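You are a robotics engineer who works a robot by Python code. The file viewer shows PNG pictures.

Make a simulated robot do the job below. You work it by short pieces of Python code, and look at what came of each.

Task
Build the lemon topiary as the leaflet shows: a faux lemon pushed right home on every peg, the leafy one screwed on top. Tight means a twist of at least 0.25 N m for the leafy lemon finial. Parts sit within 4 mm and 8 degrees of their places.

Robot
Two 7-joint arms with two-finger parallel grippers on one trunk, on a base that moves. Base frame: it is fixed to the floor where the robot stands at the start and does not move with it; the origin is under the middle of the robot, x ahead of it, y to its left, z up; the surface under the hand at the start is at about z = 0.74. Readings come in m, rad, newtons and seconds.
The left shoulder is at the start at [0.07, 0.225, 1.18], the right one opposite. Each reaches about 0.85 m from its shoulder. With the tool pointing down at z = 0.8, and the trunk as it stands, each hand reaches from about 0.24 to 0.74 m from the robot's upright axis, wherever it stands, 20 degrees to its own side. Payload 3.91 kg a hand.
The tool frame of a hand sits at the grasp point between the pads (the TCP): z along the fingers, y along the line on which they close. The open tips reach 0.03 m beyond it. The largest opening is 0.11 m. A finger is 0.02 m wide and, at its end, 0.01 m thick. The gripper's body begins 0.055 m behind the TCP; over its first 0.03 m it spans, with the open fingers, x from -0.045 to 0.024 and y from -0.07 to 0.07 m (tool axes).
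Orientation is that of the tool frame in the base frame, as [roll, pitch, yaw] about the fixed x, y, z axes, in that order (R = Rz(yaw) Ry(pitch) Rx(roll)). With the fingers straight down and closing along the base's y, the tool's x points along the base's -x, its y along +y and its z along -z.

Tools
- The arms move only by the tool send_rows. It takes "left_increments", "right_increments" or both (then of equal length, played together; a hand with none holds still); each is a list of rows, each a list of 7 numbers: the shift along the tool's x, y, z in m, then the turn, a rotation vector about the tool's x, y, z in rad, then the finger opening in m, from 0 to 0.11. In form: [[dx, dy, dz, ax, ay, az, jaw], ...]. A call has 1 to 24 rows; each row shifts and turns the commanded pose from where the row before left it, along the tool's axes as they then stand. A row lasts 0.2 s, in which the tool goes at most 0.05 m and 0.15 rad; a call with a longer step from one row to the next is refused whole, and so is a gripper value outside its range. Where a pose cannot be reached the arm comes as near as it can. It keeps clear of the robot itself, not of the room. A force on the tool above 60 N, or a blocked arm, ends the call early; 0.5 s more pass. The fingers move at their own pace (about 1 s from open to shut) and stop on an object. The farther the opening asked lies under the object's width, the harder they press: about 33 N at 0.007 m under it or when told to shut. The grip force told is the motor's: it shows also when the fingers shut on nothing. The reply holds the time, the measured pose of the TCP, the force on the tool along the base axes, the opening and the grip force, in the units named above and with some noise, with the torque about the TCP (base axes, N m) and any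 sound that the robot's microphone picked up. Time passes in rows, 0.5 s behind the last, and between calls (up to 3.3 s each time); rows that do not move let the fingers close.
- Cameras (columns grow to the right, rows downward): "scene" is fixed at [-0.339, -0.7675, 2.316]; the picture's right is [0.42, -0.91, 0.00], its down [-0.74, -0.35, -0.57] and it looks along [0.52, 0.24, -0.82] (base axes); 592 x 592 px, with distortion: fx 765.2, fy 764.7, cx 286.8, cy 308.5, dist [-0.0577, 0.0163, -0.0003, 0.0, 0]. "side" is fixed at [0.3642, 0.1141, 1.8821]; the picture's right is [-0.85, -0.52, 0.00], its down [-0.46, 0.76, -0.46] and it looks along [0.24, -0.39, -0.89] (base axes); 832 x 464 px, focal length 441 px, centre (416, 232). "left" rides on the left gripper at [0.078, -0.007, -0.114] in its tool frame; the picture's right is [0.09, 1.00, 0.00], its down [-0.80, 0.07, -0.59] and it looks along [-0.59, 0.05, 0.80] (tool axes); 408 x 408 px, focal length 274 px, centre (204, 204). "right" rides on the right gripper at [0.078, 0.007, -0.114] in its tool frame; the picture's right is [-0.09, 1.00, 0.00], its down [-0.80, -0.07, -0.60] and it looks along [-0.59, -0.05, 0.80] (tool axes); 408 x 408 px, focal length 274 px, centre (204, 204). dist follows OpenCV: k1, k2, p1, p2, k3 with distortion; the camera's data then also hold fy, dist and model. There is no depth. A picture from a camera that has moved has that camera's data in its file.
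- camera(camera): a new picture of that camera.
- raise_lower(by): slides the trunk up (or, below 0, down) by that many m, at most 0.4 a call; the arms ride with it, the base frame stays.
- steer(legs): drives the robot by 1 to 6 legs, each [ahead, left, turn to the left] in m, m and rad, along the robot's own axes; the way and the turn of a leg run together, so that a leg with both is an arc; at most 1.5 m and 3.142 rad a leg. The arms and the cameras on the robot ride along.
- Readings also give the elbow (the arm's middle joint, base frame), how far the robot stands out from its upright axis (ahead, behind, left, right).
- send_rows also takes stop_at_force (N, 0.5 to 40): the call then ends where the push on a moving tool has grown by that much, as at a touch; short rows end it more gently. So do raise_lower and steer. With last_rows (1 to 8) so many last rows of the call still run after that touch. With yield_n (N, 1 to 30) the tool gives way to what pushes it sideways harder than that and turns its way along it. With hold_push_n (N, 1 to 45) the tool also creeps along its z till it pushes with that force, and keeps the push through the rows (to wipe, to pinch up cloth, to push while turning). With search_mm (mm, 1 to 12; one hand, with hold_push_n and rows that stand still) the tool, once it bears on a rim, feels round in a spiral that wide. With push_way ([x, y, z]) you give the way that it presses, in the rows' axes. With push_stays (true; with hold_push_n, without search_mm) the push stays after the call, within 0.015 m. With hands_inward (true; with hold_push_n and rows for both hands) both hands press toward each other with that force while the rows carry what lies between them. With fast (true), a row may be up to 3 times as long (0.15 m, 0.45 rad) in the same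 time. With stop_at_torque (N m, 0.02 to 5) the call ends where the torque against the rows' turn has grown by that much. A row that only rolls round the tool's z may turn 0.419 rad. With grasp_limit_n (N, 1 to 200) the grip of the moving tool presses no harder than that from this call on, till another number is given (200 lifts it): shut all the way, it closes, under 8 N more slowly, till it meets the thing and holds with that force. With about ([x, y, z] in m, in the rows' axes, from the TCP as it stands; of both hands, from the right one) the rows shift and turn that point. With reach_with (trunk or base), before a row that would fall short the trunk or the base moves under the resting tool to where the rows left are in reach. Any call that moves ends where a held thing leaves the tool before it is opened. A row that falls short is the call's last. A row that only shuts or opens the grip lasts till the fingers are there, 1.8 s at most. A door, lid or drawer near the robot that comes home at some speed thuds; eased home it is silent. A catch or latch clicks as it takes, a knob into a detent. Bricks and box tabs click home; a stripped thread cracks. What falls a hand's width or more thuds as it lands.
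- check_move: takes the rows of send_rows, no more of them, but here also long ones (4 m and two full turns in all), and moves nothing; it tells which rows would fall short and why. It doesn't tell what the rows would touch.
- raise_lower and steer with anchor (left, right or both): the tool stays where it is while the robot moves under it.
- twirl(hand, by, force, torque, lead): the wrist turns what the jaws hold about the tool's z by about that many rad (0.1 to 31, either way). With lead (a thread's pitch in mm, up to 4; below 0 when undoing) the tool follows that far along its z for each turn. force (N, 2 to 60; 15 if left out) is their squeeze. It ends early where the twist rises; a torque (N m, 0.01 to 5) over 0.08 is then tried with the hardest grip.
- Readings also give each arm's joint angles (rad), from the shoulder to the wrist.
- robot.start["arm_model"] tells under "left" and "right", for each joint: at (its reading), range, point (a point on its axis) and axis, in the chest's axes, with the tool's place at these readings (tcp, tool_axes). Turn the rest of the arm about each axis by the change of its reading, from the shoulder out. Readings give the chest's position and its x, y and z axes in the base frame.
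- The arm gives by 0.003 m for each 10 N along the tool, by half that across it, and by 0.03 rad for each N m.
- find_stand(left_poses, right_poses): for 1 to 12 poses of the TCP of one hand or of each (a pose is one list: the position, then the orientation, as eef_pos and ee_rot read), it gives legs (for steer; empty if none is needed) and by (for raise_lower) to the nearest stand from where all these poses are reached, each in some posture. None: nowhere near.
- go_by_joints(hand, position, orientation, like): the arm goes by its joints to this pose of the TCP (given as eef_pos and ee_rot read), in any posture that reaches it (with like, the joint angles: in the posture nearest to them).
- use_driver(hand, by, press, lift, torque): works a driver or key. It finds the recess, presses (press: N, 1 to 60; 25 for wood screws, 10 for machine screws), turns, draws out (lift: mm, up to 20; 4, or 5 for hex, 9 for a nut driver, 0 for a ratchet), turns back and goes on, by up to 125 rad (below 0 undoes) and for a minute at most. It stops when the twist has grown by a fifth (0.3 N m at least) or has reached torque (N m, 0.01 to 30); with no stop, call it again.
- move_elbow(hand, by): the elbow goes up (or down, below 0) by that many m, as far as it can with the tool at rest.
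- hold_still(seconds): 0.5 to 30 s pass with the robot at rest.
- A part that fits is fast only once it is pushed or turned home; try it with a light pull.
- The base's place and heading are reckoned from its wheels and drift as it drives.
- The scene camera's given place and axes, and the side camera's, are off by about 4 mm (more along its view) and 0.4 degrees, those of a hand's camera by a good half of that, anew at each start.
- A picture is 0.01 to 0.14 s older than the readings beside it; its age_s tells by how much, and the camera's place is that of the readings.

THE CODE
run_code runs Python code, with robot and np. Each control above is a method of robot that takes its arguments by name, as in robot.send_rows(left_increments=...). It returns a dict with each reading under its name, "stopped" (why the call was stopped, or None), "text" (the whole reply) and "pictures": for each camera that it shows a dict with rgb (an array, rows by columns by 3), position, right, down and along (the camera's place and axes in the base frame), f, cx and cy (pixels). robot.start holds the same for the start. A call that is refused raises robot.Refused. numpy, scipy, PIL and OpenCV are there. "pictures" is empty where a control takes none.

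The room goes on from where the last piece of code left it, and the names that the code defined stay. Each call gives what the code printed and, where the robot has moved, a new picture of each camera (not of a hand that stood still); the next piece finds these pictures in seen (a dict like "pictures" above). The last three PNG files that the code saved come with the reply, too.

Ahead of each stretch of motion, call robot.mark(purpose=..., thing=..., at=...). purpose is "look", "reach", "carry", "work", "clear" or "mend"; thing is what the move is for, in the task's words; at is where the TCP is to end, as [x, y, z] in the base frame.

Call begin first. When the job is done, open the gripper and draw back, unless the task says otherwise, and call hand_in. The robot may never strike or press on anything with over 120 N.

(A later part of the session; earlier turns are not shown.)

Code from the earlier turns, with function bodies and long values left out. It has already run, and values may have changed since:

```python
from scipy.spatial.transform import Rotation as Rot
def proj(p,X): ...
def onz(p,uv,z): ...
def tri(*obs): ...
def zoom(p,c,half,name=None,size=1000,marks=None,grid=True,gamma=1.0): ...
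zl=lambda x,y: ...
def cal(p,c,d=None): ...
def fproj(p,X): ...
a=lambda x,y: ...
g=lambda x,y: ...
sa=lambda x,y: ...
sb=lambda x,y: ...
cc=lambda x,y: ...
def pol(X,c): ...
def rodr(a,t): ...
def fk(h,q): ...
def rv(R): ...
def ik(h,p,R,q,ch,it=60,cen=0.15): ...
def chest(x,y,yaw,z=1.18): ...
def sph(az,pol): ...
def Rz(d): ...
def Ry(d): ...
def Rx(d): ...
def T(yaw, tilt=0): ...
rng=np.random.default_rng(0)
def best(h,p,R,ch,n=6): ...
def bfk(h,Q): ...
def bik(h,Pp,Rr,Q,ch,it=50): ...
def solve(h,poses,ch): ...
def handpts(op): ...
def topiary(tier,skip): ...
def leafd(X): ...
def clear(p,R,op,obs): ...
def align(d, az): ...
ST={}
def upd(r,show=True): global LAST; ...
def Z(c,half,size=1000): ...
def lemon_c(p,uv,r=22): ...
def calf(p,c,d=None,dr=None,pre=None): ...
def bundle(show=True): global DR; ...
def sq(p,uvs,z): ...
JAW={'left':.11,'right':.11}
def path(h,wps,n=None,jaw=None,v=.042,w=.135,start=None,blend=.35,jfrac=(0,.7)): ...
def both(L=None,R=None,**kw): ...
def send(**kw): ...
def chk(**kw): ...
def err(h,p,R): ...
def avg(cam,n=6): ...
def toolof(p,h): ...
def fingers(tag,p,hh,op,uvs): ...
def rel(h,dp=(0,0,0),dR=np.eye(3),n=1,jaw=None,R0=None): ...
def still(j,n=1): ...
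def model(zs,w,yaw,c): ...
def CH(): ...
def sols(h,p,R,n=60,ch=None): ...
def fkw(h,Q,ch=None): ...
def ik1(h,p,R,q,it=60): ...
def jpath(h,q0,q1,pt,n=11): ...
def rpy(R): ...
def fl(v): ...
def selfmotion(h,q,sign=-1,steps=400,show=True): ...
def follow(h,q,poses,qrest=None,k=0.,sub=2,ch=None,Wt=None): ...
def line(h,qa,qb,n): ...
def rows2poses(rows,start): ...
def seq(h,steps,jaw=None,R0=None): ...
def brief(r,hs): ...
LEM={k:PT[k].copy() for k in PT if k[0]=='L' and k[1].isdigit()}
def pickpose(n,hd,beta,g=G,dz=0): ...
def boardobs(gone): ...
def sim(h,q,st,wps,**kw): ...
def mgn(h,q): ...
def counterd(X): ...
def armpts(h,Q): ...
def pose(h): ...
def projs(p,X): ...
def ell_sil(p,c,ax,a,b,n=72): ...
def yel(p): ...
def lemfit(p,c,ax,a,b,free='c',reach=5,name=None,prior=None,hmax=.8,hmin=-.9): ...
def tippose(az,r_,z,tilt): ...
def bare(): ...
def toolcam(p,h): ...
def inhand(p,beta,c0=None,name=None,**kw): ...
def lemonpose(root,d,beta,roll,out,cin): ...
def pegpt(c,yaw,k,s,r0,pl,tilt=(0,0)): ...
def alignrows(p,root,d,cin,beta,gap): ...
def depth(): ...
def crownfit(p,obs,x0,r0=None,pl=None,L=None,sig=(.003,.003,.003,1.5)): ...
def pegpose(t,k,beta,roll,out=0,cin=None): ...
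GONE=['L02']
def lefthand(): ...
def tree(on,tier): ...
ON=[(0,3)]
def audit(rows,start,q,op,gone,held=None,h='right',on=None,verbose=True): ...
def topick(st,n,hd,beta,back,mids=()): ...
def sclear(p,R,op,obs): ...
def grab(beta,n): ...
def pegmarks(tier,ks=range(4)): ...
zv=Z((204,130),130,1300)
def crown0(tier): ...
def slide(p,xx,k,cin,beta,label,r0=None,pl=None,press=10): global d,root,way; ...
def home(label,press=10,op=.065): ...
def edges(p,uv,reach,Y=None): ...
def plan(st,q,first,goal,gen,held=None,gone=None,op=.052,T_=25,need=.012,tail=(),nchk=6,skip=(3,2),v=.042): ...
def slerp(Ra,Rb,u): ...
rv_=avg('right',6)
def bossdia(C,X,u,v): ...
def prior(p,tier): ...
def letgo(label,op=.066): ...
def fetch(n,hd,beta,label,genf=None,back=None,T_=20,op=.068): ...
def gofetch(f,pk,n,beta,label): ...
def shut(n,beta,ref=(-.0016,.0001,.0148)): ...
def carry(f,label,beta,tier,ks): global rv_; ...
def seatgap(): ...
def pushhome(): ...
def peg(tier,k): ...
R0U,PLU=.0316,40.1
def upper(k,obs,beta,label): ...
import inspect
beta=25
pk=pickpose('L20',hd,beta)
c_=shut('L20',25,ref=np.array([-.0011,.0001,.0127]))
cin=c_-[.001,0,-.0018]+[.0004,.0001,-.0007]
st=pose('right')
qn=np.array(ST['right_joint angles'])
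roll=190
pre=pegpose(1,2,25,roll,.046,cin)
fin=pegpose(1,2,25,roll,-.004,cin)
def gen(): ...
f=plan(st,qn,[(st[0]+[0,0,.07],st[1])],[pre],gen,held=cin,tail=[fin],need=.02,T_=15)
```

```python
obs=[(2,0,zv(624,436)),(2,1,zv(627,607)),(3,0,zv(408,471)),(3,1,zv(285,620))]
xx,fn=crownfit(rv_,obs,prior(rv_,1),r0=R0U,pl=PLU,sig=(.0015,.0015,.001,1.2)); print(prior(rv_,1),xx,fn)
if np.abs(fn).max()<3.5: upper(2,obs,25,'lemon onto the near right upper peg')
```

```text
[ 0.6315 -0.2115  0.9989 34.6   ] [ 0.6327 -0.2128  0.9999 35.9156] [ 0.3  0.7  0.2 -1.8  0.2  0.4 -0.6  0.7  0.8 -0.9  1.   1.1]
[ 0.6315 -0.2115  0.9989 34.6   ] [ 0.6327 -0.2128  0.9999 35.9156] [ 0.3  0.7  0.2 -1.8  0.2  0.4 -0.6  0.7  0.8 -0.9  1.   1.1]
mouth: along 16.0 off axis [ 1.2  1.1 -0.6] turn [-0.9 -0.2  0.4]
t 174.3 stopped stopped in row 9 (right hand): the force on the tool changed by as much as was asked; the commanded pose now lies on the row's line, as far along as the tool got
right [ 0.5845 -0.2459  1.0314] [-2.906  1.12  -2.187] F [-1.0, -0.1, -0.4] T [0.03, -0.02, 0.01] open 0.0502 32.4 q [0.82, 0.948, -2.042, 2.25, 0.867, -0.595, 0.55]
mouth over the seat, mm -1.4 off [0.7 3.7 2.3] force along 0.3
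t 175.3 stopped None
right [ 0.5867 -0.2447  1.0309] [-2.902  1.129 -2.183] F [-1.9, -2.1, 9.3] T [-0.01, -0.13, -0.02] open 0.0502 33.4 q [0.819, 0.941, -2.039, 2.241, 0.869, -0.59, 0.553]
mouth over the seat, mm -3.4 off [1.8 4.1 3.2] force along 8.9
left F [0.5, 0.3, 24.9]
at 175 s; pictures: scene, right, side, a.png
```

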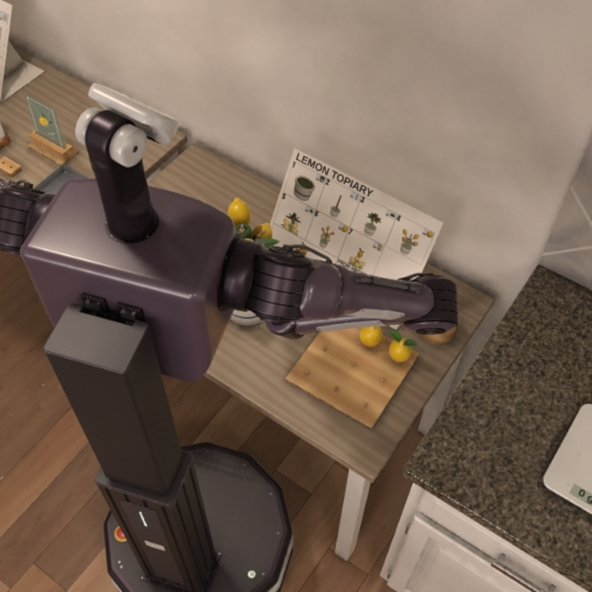

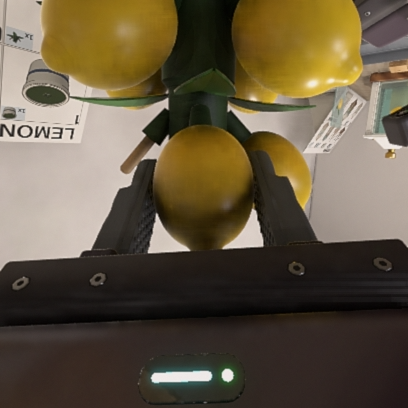

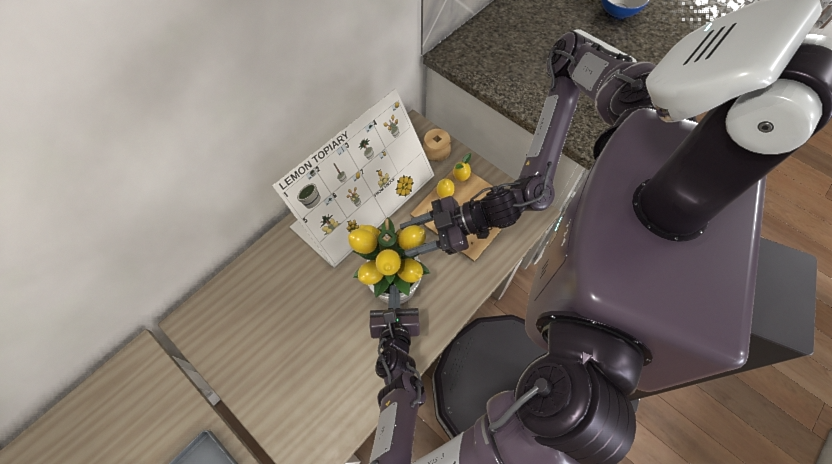

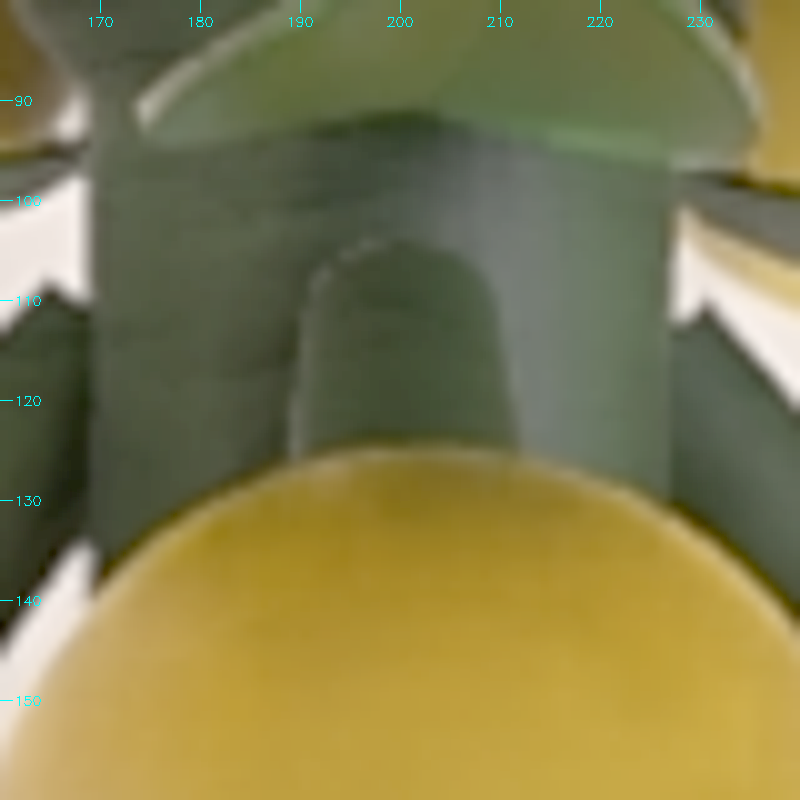

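```python
letgo('seventh lemon',op=.066); ON.append((1,2))
rq=avg('right',6); c2=inhand(rq,25,c0=[0,0,.0135],hmax=.8); print(c2)
zoom(rq,(204,130),130,'a.png',size=1300,marks=proj(calf(rq,'right'),pegmarks(1,[2,3])),gamma=.7)
s_=avg('side',4); zoom(s_,(392,255),60,'b.png',size=900)
```

```text
t 176.3 stopped None
right [ 0.5864 -0.2451  1.0287] [-2.911  1.12  -2.191] F [0.3, -0.6, 0.5] T [-0.01, 0.01, -0.02] open 0.0662 0.1 q [0.817, 0.944, -2.039, 2.241, 0.862, -0.593, 0.559]
(array([0.0014, 0.001 , 0.0082]), 0.026, 0.035, 54, 0.66)
at 176 s; pictures: scene, right, side, a.png, b.png
```

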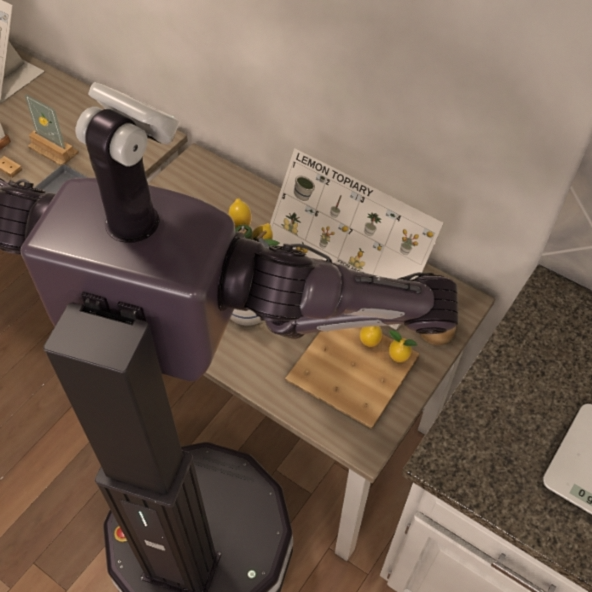

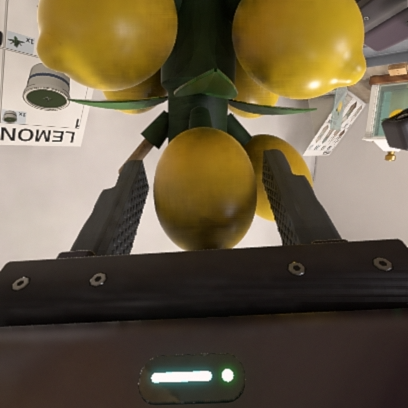

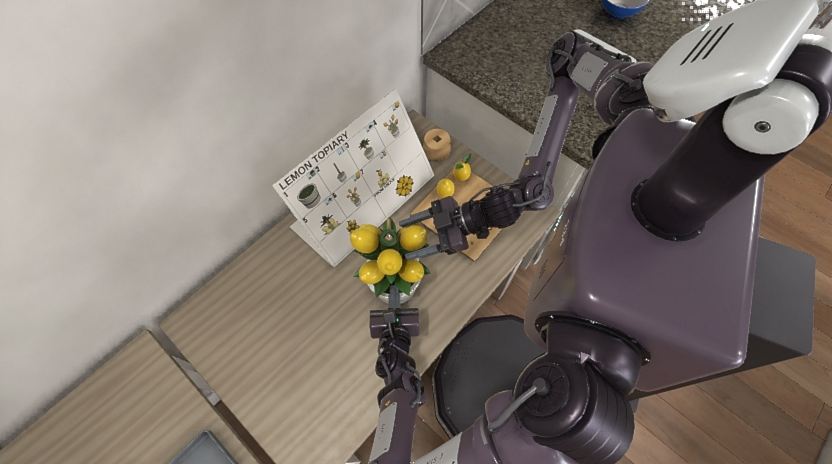

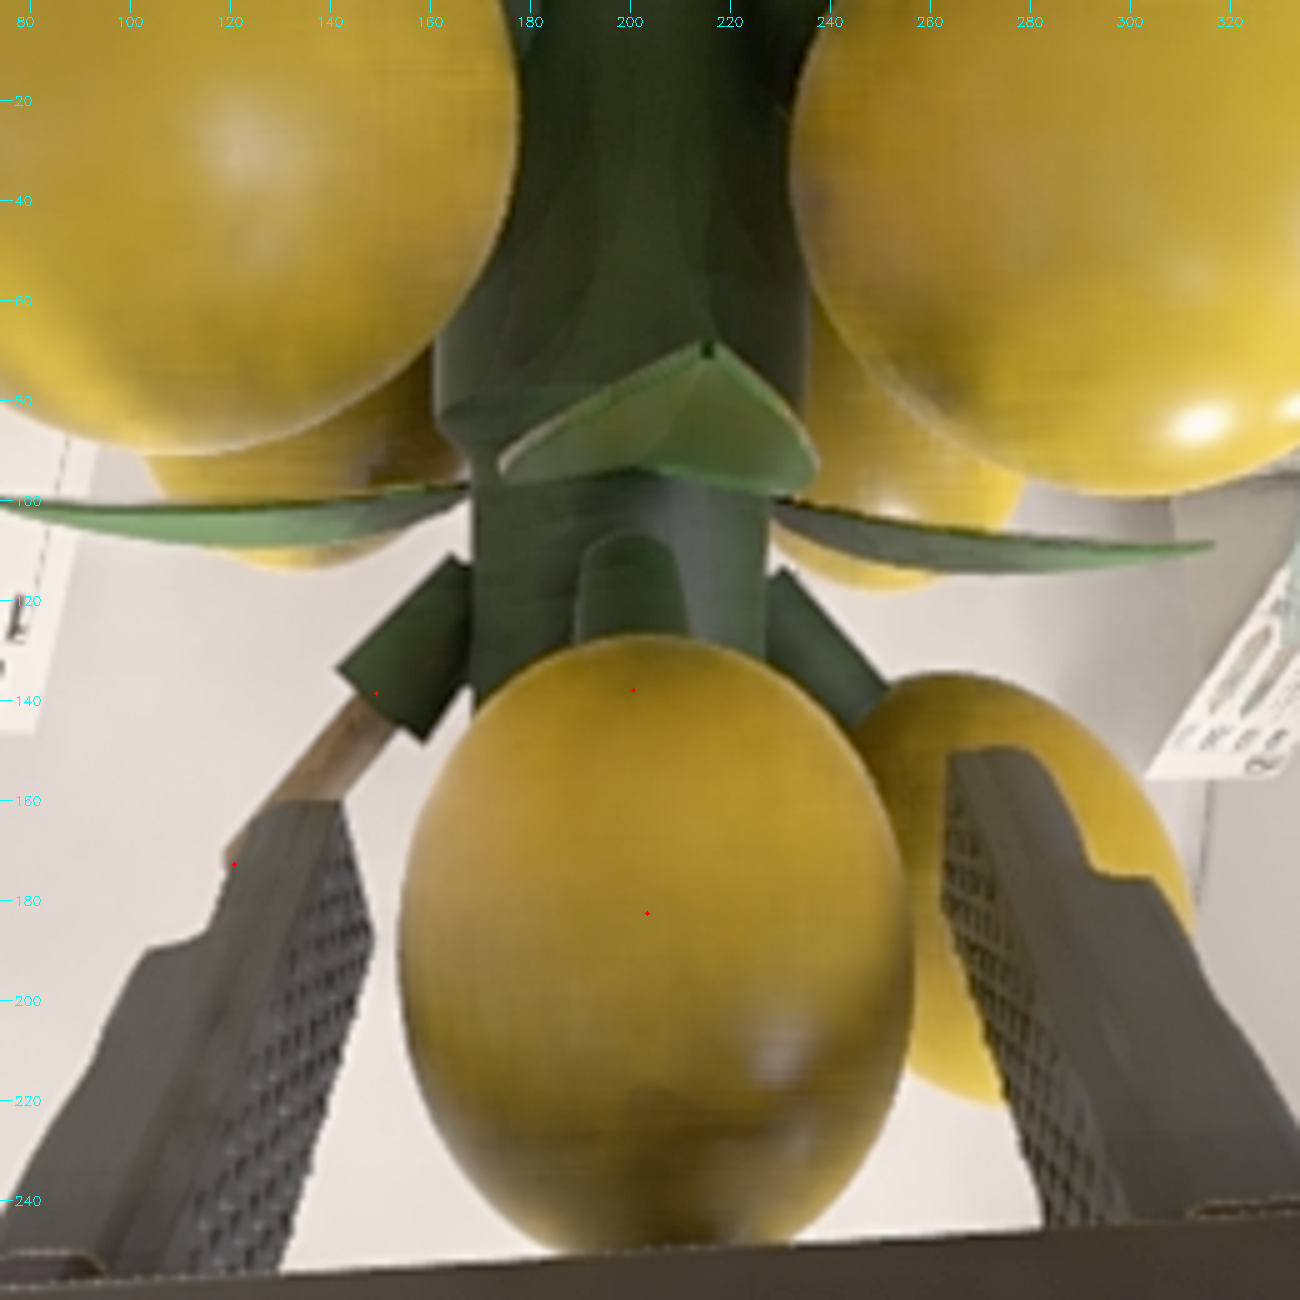

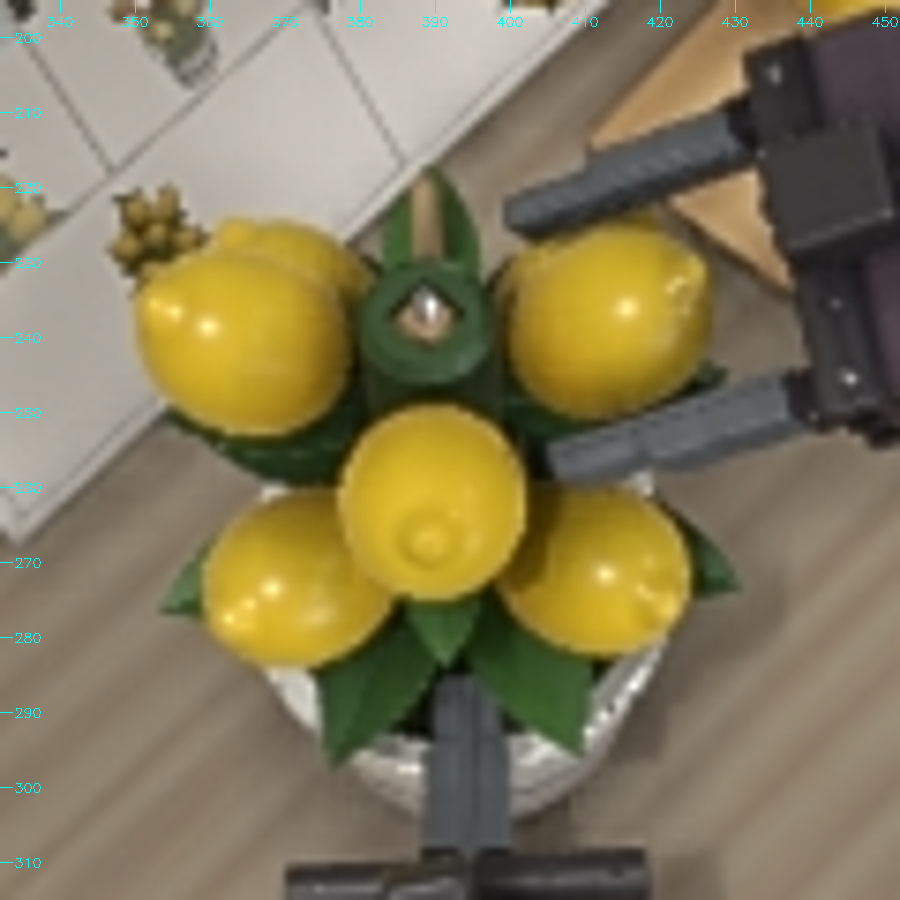

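```python
pt,Rt=toolof(rq,'right'); cw=pt+Rt@(c2[0]+[.0004,.0001,-.0007]); r_,d_=peg(1,2); m=cw-r_; print('centre along',m@d_,'off',m-d_*(m@d_))
st=pose('right'); qn=np.array(ST['right_joint angles'])
for h_ in (-8,15,35,45,55,65,80,100):
    pk=pickpose('L21',h_,25); ob=boardobs(GONE+['L21']); L22=LEM['L21']*2-LEM['L20']
    lv=np.array([(*(L22+sph(80,90)*s+[0,0,.052]),.012) for s in np.arange(-.03,.031,.01)])
    print(h_,round(clear(*pk,.066,ob)*1000),'leaves',round(sclear(*pk,.066,lv)*1000),end='; ')
for b_ in (.05,.06,.07):
  for up in (0,.02,.04):
    rows=path('right',[(st[0]-st[1][:,2]*b_+[0,0,up],st[1])],start=st); Q,e,Ps=audit(rows,st,qn,.066,GONE,verbose=False)
    print(b_,up,np.round(Q[-1],2),round(e.max(),4),[round(clear(p,R,.066,tree(ON,1))*1000) for p,R in Ps],robot.check_move(right_increments=rows)['text'][:60])
```

```text
centre along 0.03358173453926628 off [-0.0002  0.0009  0.0003]
-8 8 leaves -1; 15 5 leaves -13; 35 11 leaves -18; 45 13 leaves -10; 55 13 leaves -9; 65 13 leaves -6; 80 13 leaves -7; 100 13 leaves -6; 0.05 0 [ 0.78  1.07 -2.11  2.38  0.95 -0.51  0.43] 0.0 [5, 6, 11, 14] every row is in reach
0.05 0.02 [ 0.8   1.11 -2.1   2.45  0.93 -0.54  0.42] 0.0 [5, 6, 14, 19] every row is in reach
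0.05 0.04 [ 0.83  1.14 -2.09  2.51  0.92 -0.58  0.41] 0.0 [5, 5, 13, 25, 29] every row is in reach
0.06 0 [ 0.77  1.1  -2.13  2.41  0.97 -0.49  0.41] 0.0 [5, 7, 15, 20] every row is in reach
0.06 0.02 [ 0.79  1.13 -2.12  2.47  0.95 -0.52  0.39] 0.0 [5, 5, 11, 21, 26] every row is in reach
0.06 0.04 [ 1.14  1.04 -2.48  2.51  1.11 -0.59  0.43] 0.0043 [5, 6, 16, 30, 35] right hand would fall short: row 5 (row 5: joint 3, 4 at its
0.07 0 [ 0.76  1.13 -2.14  2.44  0.98 -0.47  0.38] 0.0 [5, 6, 13, 23, 27] every row is in reach
0.07 0.02 [ 0.78  1.16 -2.14  2.5   0.97 -0.5   0.36] 0.0 [5, 5, 15, 28, 33] every row is in reach
0.07 0.04 [ 1.18  0.99 -2.57  2.51  1.2  -0.57  0.4 ] 0.0235 [5, 6, 20, 36, 42] right hand would fall short: row 4, 5 (row 4: joint 4 at its
at 176 s; pictures: scene, side
```

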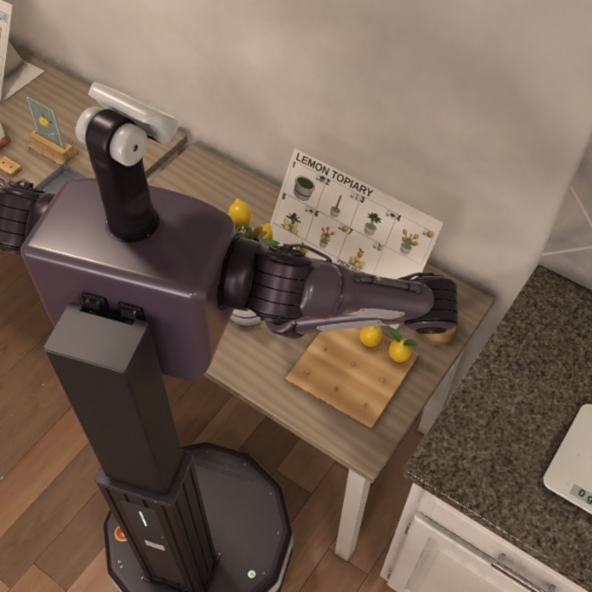

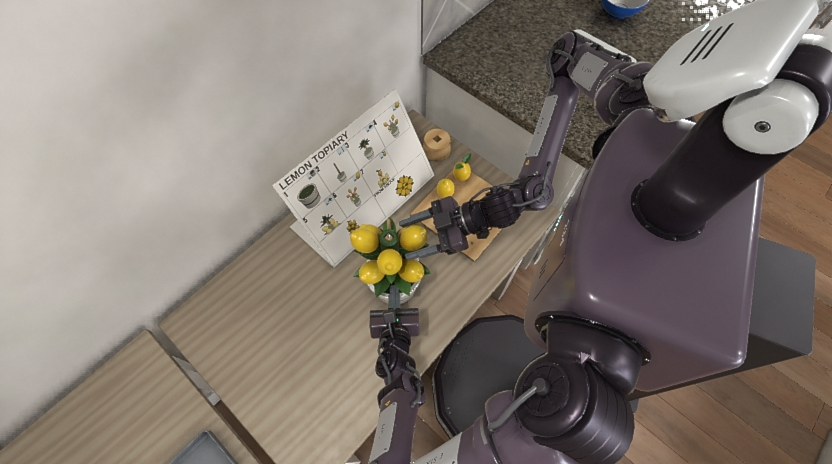

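```python
sc=avg('scene',10); sd=avg('side',10)
zoom(sc,(392,345),35,'a.png',size=1050); zoom(sd,(456,175),28,'b.png',size=1120)
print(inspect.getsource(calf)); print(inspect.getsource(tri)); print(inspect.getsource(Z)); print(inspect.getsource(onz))
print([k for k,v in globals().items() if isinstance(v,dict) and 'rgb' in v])
```

```text
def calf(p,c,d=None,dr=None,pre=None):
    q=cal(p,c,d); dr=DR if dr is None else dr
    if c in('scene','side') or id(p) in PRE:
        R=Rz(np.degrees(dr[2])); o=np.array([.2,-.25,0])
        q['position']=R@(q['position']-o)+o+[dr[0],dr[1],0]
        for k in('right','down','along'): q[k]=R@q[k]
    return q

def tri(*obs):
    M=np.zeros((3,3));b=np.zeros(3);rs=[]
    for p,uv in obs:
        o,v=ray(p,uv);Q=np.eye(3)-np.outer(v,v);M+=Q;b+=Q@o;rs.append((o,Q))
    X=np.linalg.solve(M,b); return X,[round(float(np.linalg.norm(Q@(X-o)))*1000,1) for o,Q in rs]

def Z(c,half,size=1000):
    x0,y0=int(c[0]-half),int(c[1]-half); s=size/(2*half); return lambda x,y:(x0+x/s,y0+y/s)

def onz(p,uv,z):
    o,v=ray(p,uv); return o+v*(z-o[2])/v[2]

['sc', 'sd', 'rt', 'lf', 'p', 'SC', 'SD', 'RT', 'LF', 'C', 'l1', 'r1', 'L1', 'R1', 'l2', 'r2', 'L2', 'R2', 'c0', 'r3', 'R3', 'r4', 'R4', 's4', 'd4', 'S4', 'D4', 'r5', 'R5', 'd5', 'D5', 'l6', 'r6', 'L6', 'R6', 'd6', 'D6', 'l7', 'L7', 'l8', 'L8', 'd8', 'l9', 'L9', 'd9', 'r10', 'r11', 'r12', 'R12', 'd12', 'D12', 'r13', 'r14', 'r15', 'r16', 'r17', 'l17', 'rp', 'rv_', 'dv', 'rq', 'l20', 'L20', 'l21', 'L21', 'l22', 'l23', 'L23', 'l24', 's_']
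at 176 s; pictures: a.png, b.png
```

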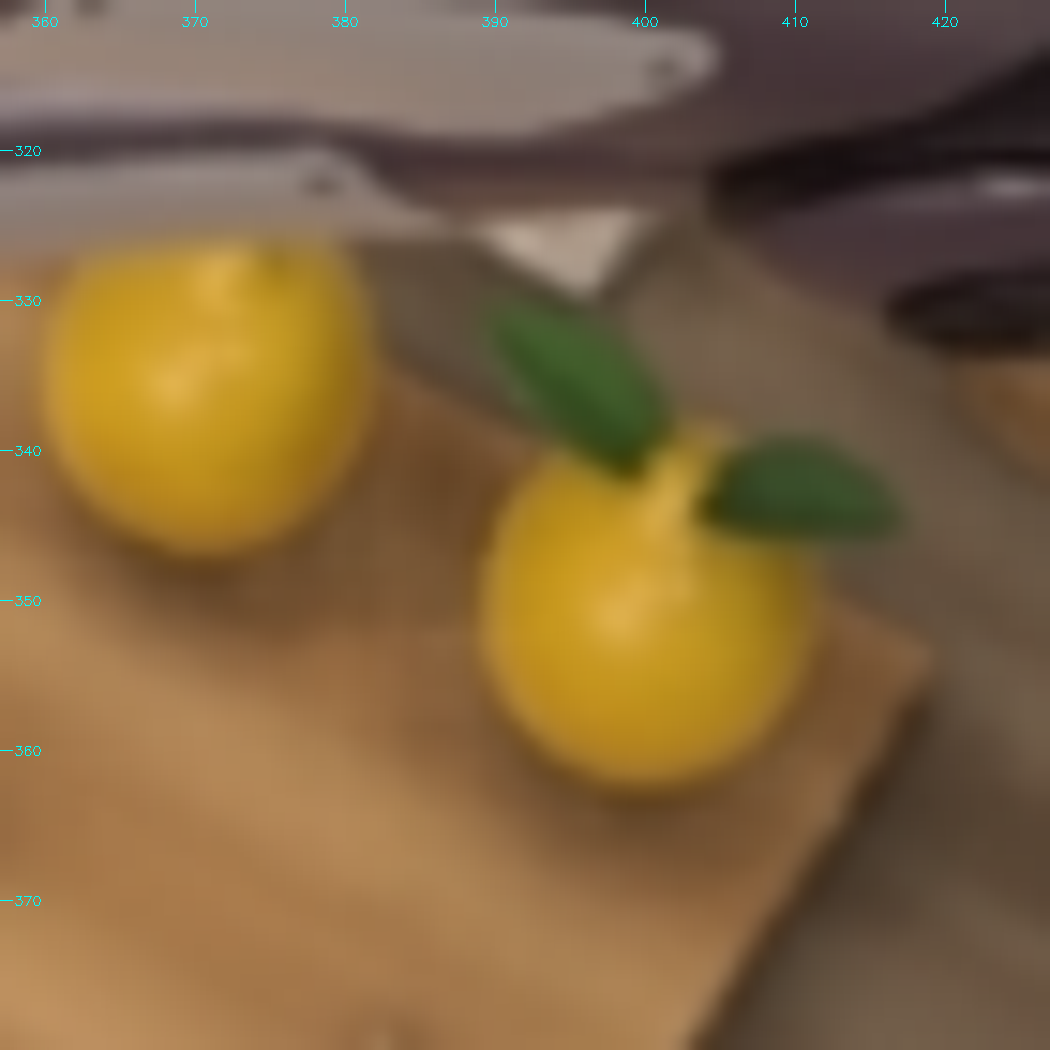

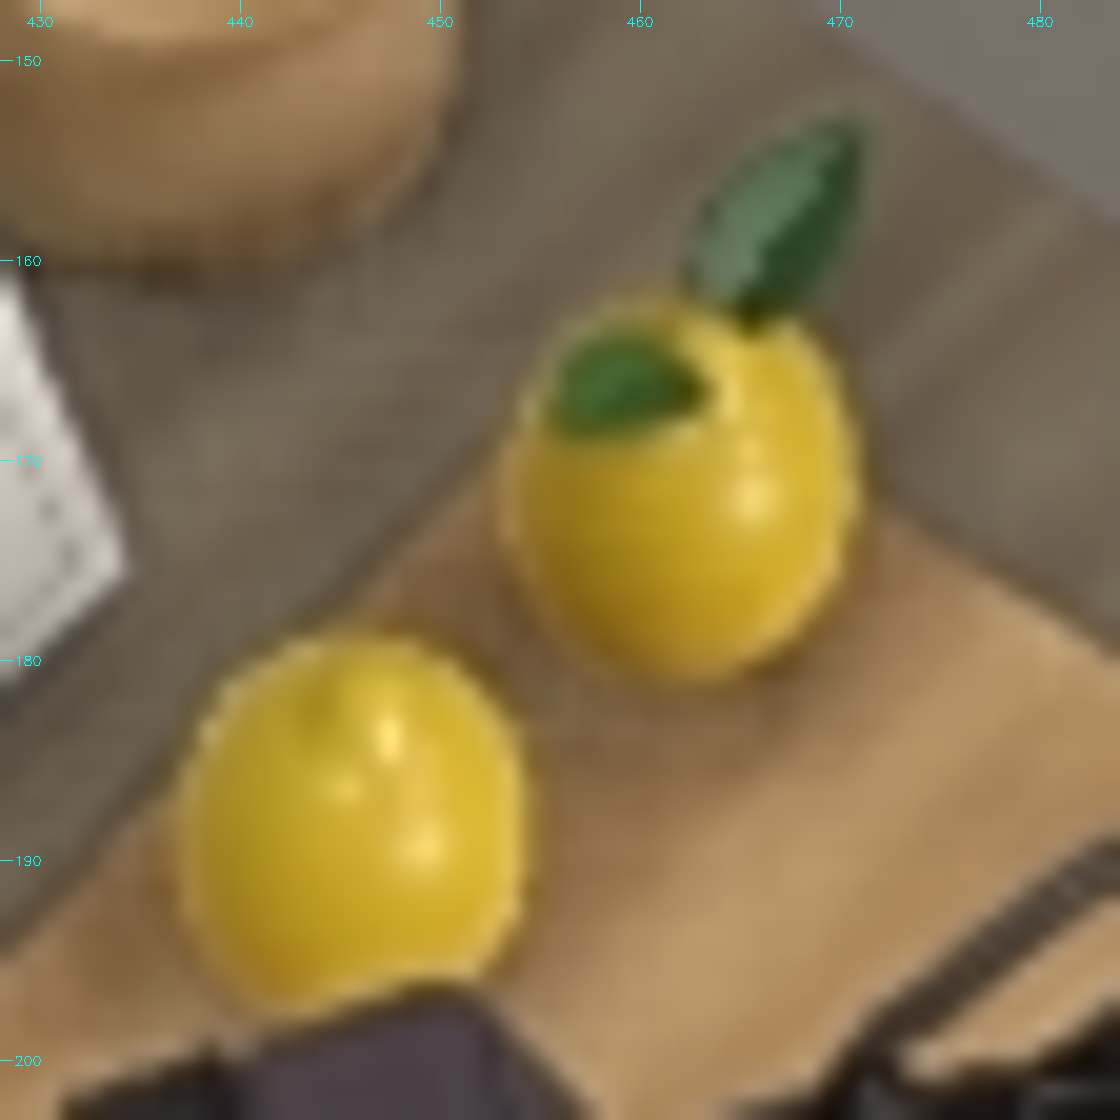

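```python
za=Z((392,345),35,1050); zb=Z((456,175),28,1120); SCc=calf(sc,'scene'); SDc=calf(sd,'side')
cen,e_=tri((SCc,za(650,612)),(SDc,zb(682,492))); print('centre',cen,e_)
c21,e_=tri((SCc,za(208,385)),(SDc,zb(355,828))); print('L21',c21,e_,LEM['L21'])
for nm,a,b in(('near tip',(487,305),(545,425)),('far tip',(912,520),(862,115)),('nipple',(690,440),(728,345)),('near base',(640,470),(712,388)),('far base',(697,510),(750,335))):
    X,e_=tri((SCc,za(*a)),(SDc,zb(*b))); v_=X-cen; print(nm,X,e_,'rel',np.round(v_*1000),'az',round(np.degrees(np.arctan2(v_[1],v_[0]))))
```

```text
centre [ 0.6457 -0.6085  0.7811] [0.4, 0.4]
L21 [ 0.6572 -0.5299  0.7816] [1.2, 1.2] [ 0.6576 -0.5284  0.7838]
near tip [ 0.6538 -0.5721  0.8355] [0.9, 0.9] rel [ 8. 36. 54.] az 77
far tip [ 0.6418 -0.6448  0.8363] [0.4, 0.4] rel [ -4. -36.  55.] az -96
nipple [ 0.6441 -0.6068  0.8273] [3.4, 3.4] rel [-2.  2. 46.] az 134
near base [ 0.6422 -0.6017  0.8209] [1.3, 1.3] rel [-4.  7. 40.] az 117
far base [ 0.641  -0.6126  0.82  ] [0.0, 0.0] rel [-5. -4. 39.] az -139
at 176 s; pictures: none, as the robot has not moved
```

```python
L22=np.array([.6459,-.6078,.7838]); LAZ=81
def leaves(c,az): return np.array([(*(c+sph(az,90)*s*sg+[0,0,z]),r) for sg in(1,-1) for s,z,r in((.008,.038,.006),(.016,.043,.009),(.024,.048,.008),(.031,.051,.005),(.036,.053,.002))])
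def handfine(op):
    L=[]
    for s in(-1,1):
        for z in np.arange(-.055,.0301,.005):
            th=.01 if z>.01 else .018
            for x in np.arange(-.01,.0101,.005):
                for y in (0,th/2,th): L.append((x,s*(op/2+y),z))
    for x in np.arange(-.045,.0241,.0069):
        for y in np.arange(-.07,.0701,.007):
            L.append((x,y,-.055))
            if abs(abs(y)-.07)<1e-6 or x<-.044 or x>.023: L+=[(x,y,-.065),(x,y,-.075),(x,y,-.085)]
    return np.array(L)
def fclear(p,R,op,obs):
    X=handfine(op)@R.T+p; return (np.linalg.norm(X[:,None]-obs[None,:,:3],axis=2)-obs[None,:,3]).min()
fo=np.vstack([leaves(L22,LAZ),[(*(L22+[0,0,-.004]),.026),(*(L22+[0,0,.006]),.0255),(*(L22+[0,0,.03]),.008)]])
for b_ in (10,25,42):
    print('beta',b_,[(h_,round(fclear(*pickpose('L21',h_,b_),.066,fo)*1000),round(fclear(*pickpose('L21',h_,b_,g=.018),.066,fo)*1000)) for h_ in(-75,-50,-30,-8,15,45,82,110,125,150,172)])
ob=tree(ON,1)
for b_,ro in((42,0),(42,8),(42,-8),(25,180),(25,172),(25,188)):
    for g in (.012,.018):
        fin_=pegpose(1,3,b_,ro,-.003,np.array([0,0,g])); print(b_,ro,g,[round(fclear(*fin_,op,ob)*1000) for op in(.051,.064)],[round(sclear(*fin_,op,ob)*1000) for op in(.051,.064)])
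print('k3 roll0'); _=sols('right',*pegpose(1,3,42,0,0),n=150); print('pre'); _=sols('right',*pegpose(1,3,42,0,.043),n=150)
print('pick'); _=sols('right',*pickpose('L21',-30,42))
```

```text
beta 10 [(-75, 21, 26), (-50, 18, 19), (-30, 6, 6), (-8, -2, -2), (15, -4, -4), (45, 7, 12), (82, 11, 15), (110, 8, 13), (125, 6, 11), (150, -5, -5), (172, -2, -2)]
beta 25 [(-75, 32, 34), (-50, 15, 17), (-30, 6, 9), (-8, 4, 3), (15, -7, -7), (45, -2, 0), (82, -4, 1), (110, -5, 1), (125, -4, -3), (150, -6, -6), (172, 4, 4)]
beta 42 [(-75, 28, 32), (-50, 12, 16), (-30, 7, 9), (-8, 4, 4), (15, -2, -2), (45, -6, -5), (82, -4, -7), (110, -5, -4), (125, -6, -7), (150, -1, -1), (172, 4, 4)]
42 0 0.012 [15, 14] [17, 15]
42 0 0.018 [15, 14] [17, 14]
42 8 0.012 [11, 9] [14, 11]
42 8 0.018 [12, 10] [14, 11]
42 -8 0.012 [11, 9] [14, 11]
42 -8 0.018 [12, 10] [14, 11]
25 180 0.012 [8, 5] [8, 6]
25 180 0.018 [13, 11] [14, 11]
25 172 0.012 [7, 3] [6, 3]
25 172 0.018 [11, 8] [11, 8]
25 188 0.012 [7, 3] [6, 3]
25 188 0.018 [11, 8] [11, 8]
k3 roll0
    0.31 [ 1.75  0.34 -2.05  1.72 -1.16  0.09 -2.26] elbow [ 0.6  -0.5   1.42]
pre
    0.29 [ 1.85  0.4  -2.07  1.75 -1.17  0.17 -2.3 ] elbow [ 0.59 -0.52  1.44]
pick
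    0.98 [ 0.11  0.85 -1.14  1.53  0.48 -0.95  1.5 ] elbow [ 0.36 -0.66  1.16]
    0.87 [-0.27  0.47 -0.48  1.52  0.59 -0.73  0.82] elbow [ 0.26 -0.59  1.11]
at 176 s; pictures: none, as the robot has not moved
```

```python
for b_ in (10,12,15,18):
    print('beta',b_,[(h_,round(fclear(*pickpose('L21',h_,b_,g=.017),.066,fo)*1000)) for h_ in(70,82,95,110,125)], 'tree',[round(fclear(*pegpose(1,3,b_,180,-.003,np.array([0,0,.017])),op,ob)*1000) for op in(.051,.064)])
print('k3'); _=sols('right',*pegpose(1,3,12,180,0,np.array([0,0,.017])),n=150); _=sols('right',*pegpose(1,3,12,180,.046,np.array([0,0,.017])),n=150)
print('pick'); _=sols('right',*pickpose('L21',85,12,g=.017))
```

```text
beta 10 [(70, 14), (82, 14), (95, 14), (110, 12), (125, 11)] tree [12, 10]
beta 12 [(70, 12), (82, 12), (95, 12), (110, 10), (125, 9)] tree [12, 9]
beta 15 [(70, 9), (82, 9), (95, 9), (110, 8), (125, 7)] tree [12, 9]
beta 18 [(70, 6), (82, 6), (95, 6), (110, 5), (125, 4)] tree [12, 9]
k3
    0.47 [ 1.35  0.69 -1.73  1.4  -1.    0.77  0.31] elbow [ 0.56 -0.6   1.32]
    0.43 [ 1.46  0.73 -1.79  1.4  -1.03  0.86  0.3 ] elbow [ 0.56 -0.61  1.34]
pick
    0.64 [ 0.66  0.99 -1.34  1.29 -0.83 -0.08  0.34] elbow [ 0.45 -0.68  1.23]
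    0.47 [ 0.08  0.07  0.6   1.25 -0.99 -1.32 -0.99] elbow [ 0.35 -0.48  1.08]
    0.21 [ 1.14 -0.19  2.08  1.23  1.05 -0.35  2.24] elbow [ 0.56 -0.38  1.24]
at 176 s; pictures: none, as the robot has not moved
```

```python
beta=12; G8=.017; pk=pickpose('L21',88,beta,g=G8); hov=(pk[0]-pk[1][:,2]*.04+[0,0,.035],pk[1])
_bo=boardobs
def boardobs(gone):
    B=_bo(gone); return B if 'L22' in gone else np.vstack([B,leaves(L22,LAZ)])
def gen():
    return [(np.array([rng.uniform(.52,.64),rng.uniform(-.48,-.34),rng.uniform(.97,1.06)]),slerp(st[1],pk[1],rng.uniform(.3,.8))@Rot.from_rotvec(rng.normal(0,.08,3)).as_matrix())]
JAW['right']=.066
f=plan(st,qn,[(st[0]-st[1][:,2]*.075+[0,0,.005],st[1])],[hov,pk],gen,gone=GONE+['L21'],op=.066,T_=20,need=.016,skip=(3,3))
Q,e,Ps=audit(f[5],st,qn,.066,GONE+['L21']); print([ (np.round(w[0],3)) for w in f[4]])
print([round(fclear(p,R,.066,np.vstack([tree(ON,1),fo]))*1000) for p,R in Ps])
l21=np.array([(*(LEM['L21']+[0,0,-.004]),.026),(*(LEM['L21']+[0,0,.006]),.0255),(*(LEM['L21']+[0,0,.034]),.008)]); print([round(fclear(p,R,.066,l21)*1000) for p,R in Ps])
```

```text
459 ways
(15, np.float64(0.27), 33) [ 1.1   0.96 -2.03  1.33 -0.58  0.1   0.56] every row is in reach
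15 rows; q [ 1.1   0.96 -2.03  1.33 -0.58  0.1   0.56] ik 0.0 step 0.27 
  hand [5, 7, 23, 33, 54, 76, 90, 106, 128, 92, 62, 43, 34, 24, 18] left 18 arm 94 counter 208 leaflet 147 
[array([ 0.533, -0.289,  1.066]), array([ 0.544, -0.38 ,  1.002]), array([ 0.657, -0.54 ,  0.875]), array([ 0.657, -0.532,  0.8  ])]
[6, 7, 22, 32, 53, 75, 88, 106, 128, 93, 61, 43, 36, 19, 12]
[293, 298, 306, 291, 257, 221, 183, 144, 107, 72, 42, 30, 10, 7, 7]
at 176 s; pictures: scene, side
```

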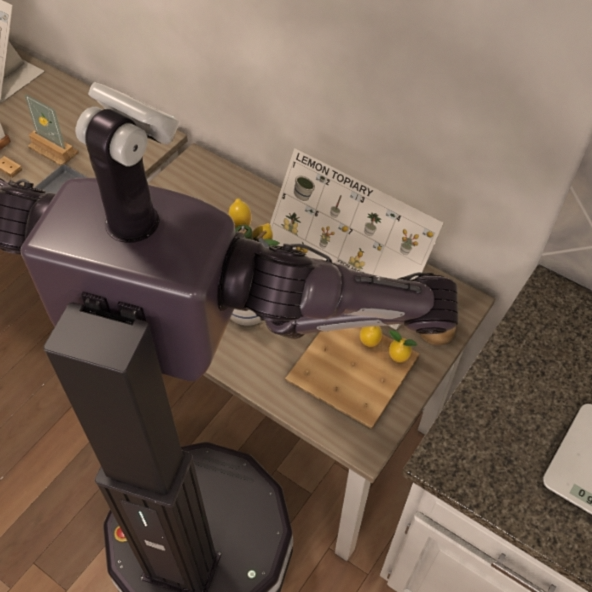

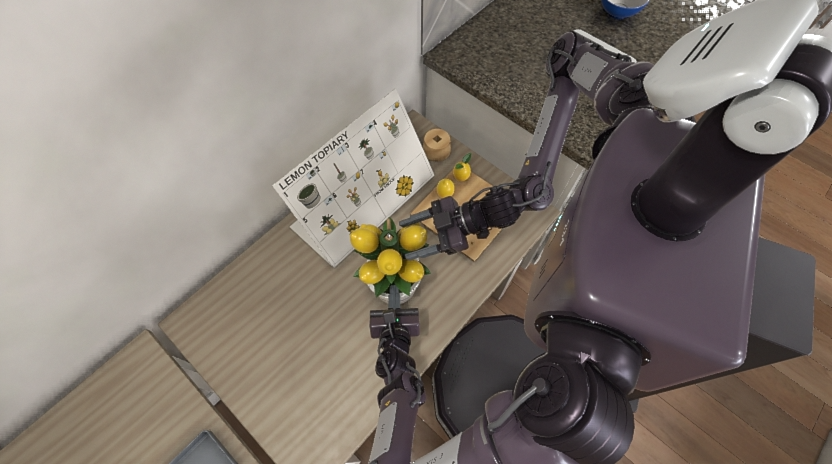

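```python
rows=[r_[:6]+[.066 if i<4 else .076] for i,r_ in enumerate(f[5])]
robot.mark(purpose='reach',thing='eighth lemon',at=fl(pk[0]))
r=send(right_increments=rows); err('right',*pk)
rp=avg('right',4); print(inhand(rp,beta,c0=[0,0,.017],name='a.png',hmax=.8)); print('expected',(lambda t:t[1].T@(LEM['L21']-t[0]))(pose('right')))
```

```text
t 179.8 stopped None
right [ 0.6572 -0.5335  0.8011] [-3.141  0.208 -1.604] F [0.3, 0.3, -0.2] T [-0.03, -0.02, -0.01] open 0.0763 0.0 q [1.101, 0.983, -2.018, 1.358, -0.588, 0.082, 0.559]
right miss mm [-0.6 -0.9  0.9] deg [-0.06 -0.06  0.07]
(array([-0.0007, -0.0017,  0.0215]), 0.026, 0.035, 41, 0.63)
expected [-0.0007 -0.0005  0.0181]
at 180 s; pictures: scene, right, side, a.png
```

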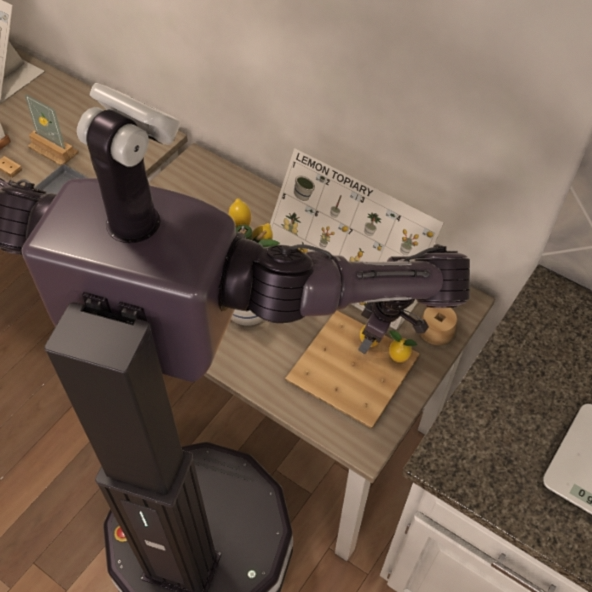

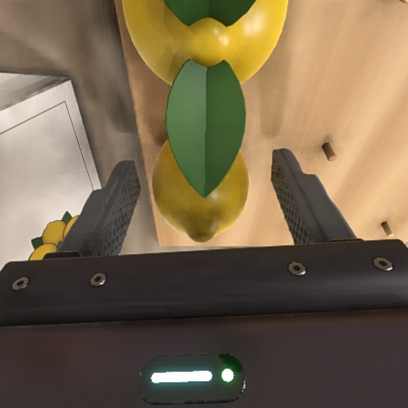

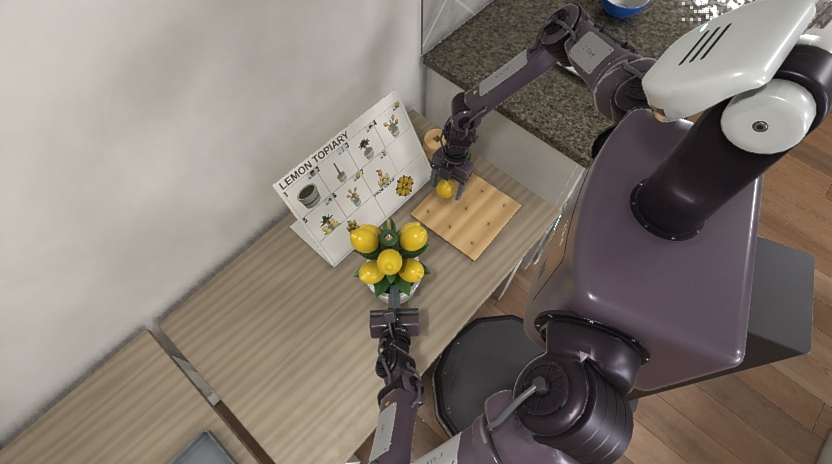

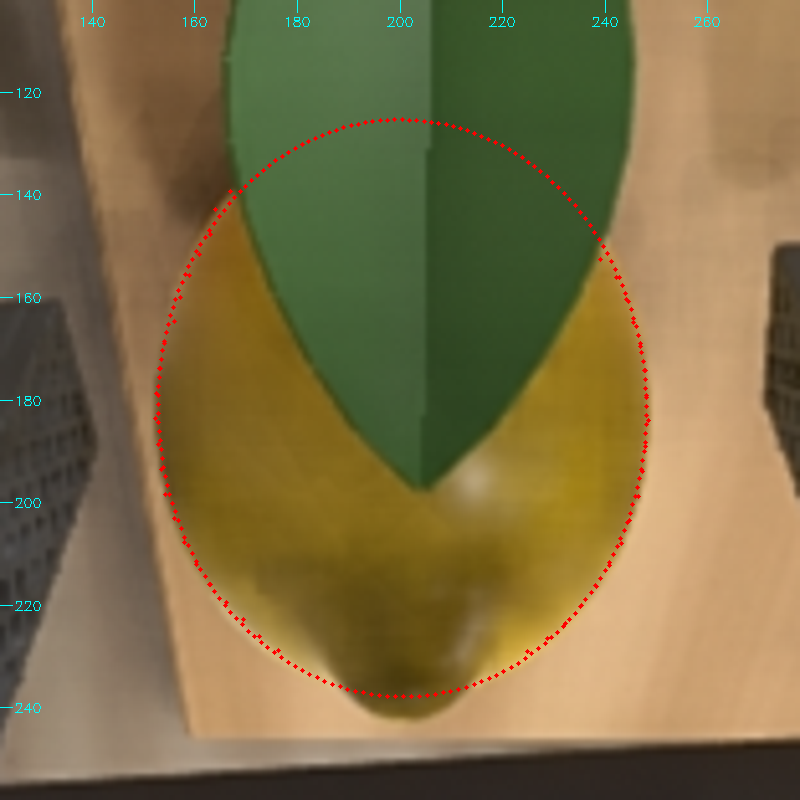

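```python
rF1=rp
r=send(right_increments=[[.0003,-.0015,.002,0,0,0,.06]]+still(.04)); GONE.append('L21')
rF2=avg('right',6); c1=inhand(rF2,beta,c0=[0,0,.017],hmax=.8); print(c1,'expected',(lambda t:t[1].T@(LEM['L21']-t[0]))(pose('right')))
cin=np.array([0,.0002,.0172])
st=pose('right'); qn=np.array(ST['right_joint angles'])
pre=pegpose(1,3,beta,180,.048,cin); fin=pegpose(1,3,beta,180,-.004,cin)
def gen():
    return [(np.array([rng.uniform(.64,.70),rng.uniform(-.45,-.33),rng.uniform(.98,1.08)]),slerp(st[1],pre[1],rng.uniform(.4,.9))@Rot.from_rotvec(rng.normal(0,.05,3)).as_matrix())]
f=plan(st,qn,[(st[0]+[0,0,.06],st[1])],[pre],gen,held=cin,tail=[fin],need=.012,T_=12)
if f: _=audit(f[5],st,qn,.052,GONE,held=cin); print([np.round(w[0],3) for w in f[4]])
```

```text
t 180.6 stopped None
right [ 0.6596 -0.5332  0.7978] [-3.141  0.209 -1.604] F [0.4, -0.1, 1.3] T [0.06, -0.03, -0.04] open 0.0507 32.5 q [1.094, 0.972, -2.016, 1.342, -0.585, 0.087, 0.559]
(array([0.0008, 0.0004, 0.0178]), 0.026, 0.035, 39, 0.79) expected [-0.0007  0.0014  0.0156]
292 ways
(12, np.float64(0.11), 30) [ 1.39  0.69 -1.81  1.42 -0.92  0.79  0.36] every row is in reach
12 rows; q [ 1.49  0.73 -1.83  1.41 -1.    0.88  0.32] ik 0.0 step 0.11 
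  hand [23, 30, 45, 78, 111, 117, 97, 77, 62, 46, 43, 44] left 24 arm 101 counter 210 leaflet 149  lemon [19, 13, 16, 55, 96, 99, 76, 61, 51, 27, 16, 14]
[array([ 0.659, -0.532,  0.859]), array([ 0.67 , -0.372,  1.043]), array([ 0.688, -0.291,  1.071])]
at 181 s; pictures: scene, right, side
```

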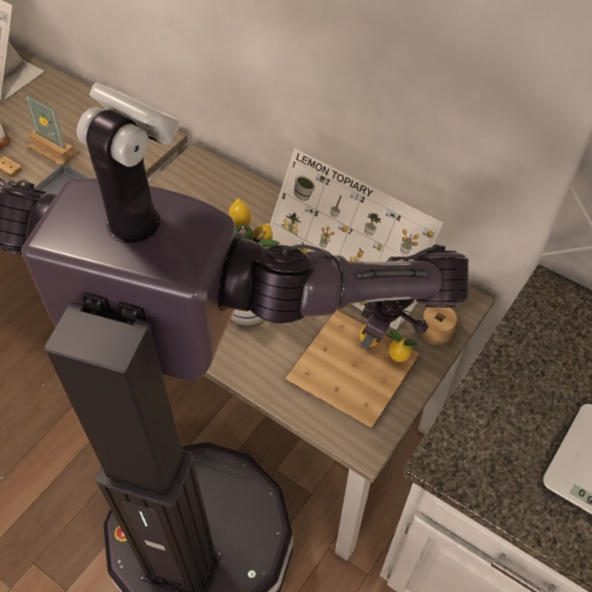

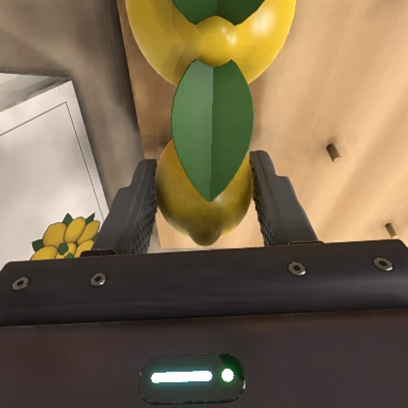

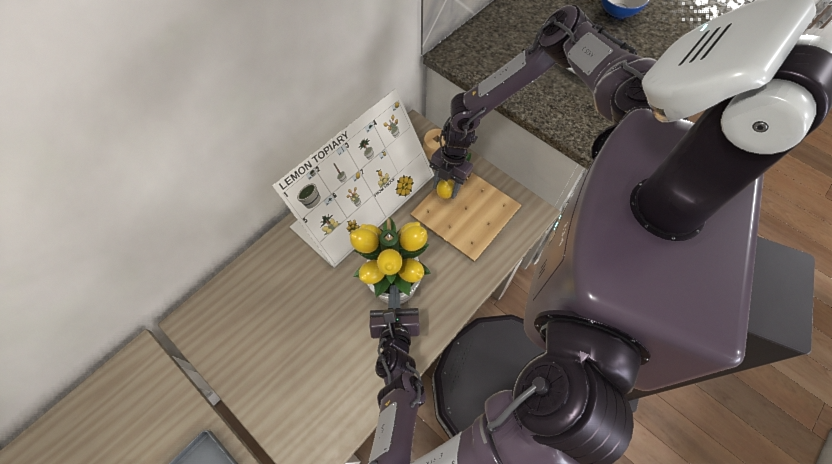

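```python
carry(f,'eighth lemon',beta,1,[3])
```

```text
t 183.5 stopped None
right [ 0.6889 -0.2893  1.0672] [ 3.132  0.913 -0.974] F [-0.4, 0.6, 0.1] T [0.02, 0.04, 0.0] open 0.0507 33.3 q [1.456, 0.731, -1.789, 1.398, -1.031, 0.855, 0.304]
right miss mm [ 1.1  1.5 -3.6] deg [-0.04  0.39 -0.  ]
[-1.6, 0.8, 24.2]
(array([0.0007, 0.0002, 0.0177]), 0.026, 0.035, 52, 0.8)
at 183 s; pictures: scene, right, side, a.png
```

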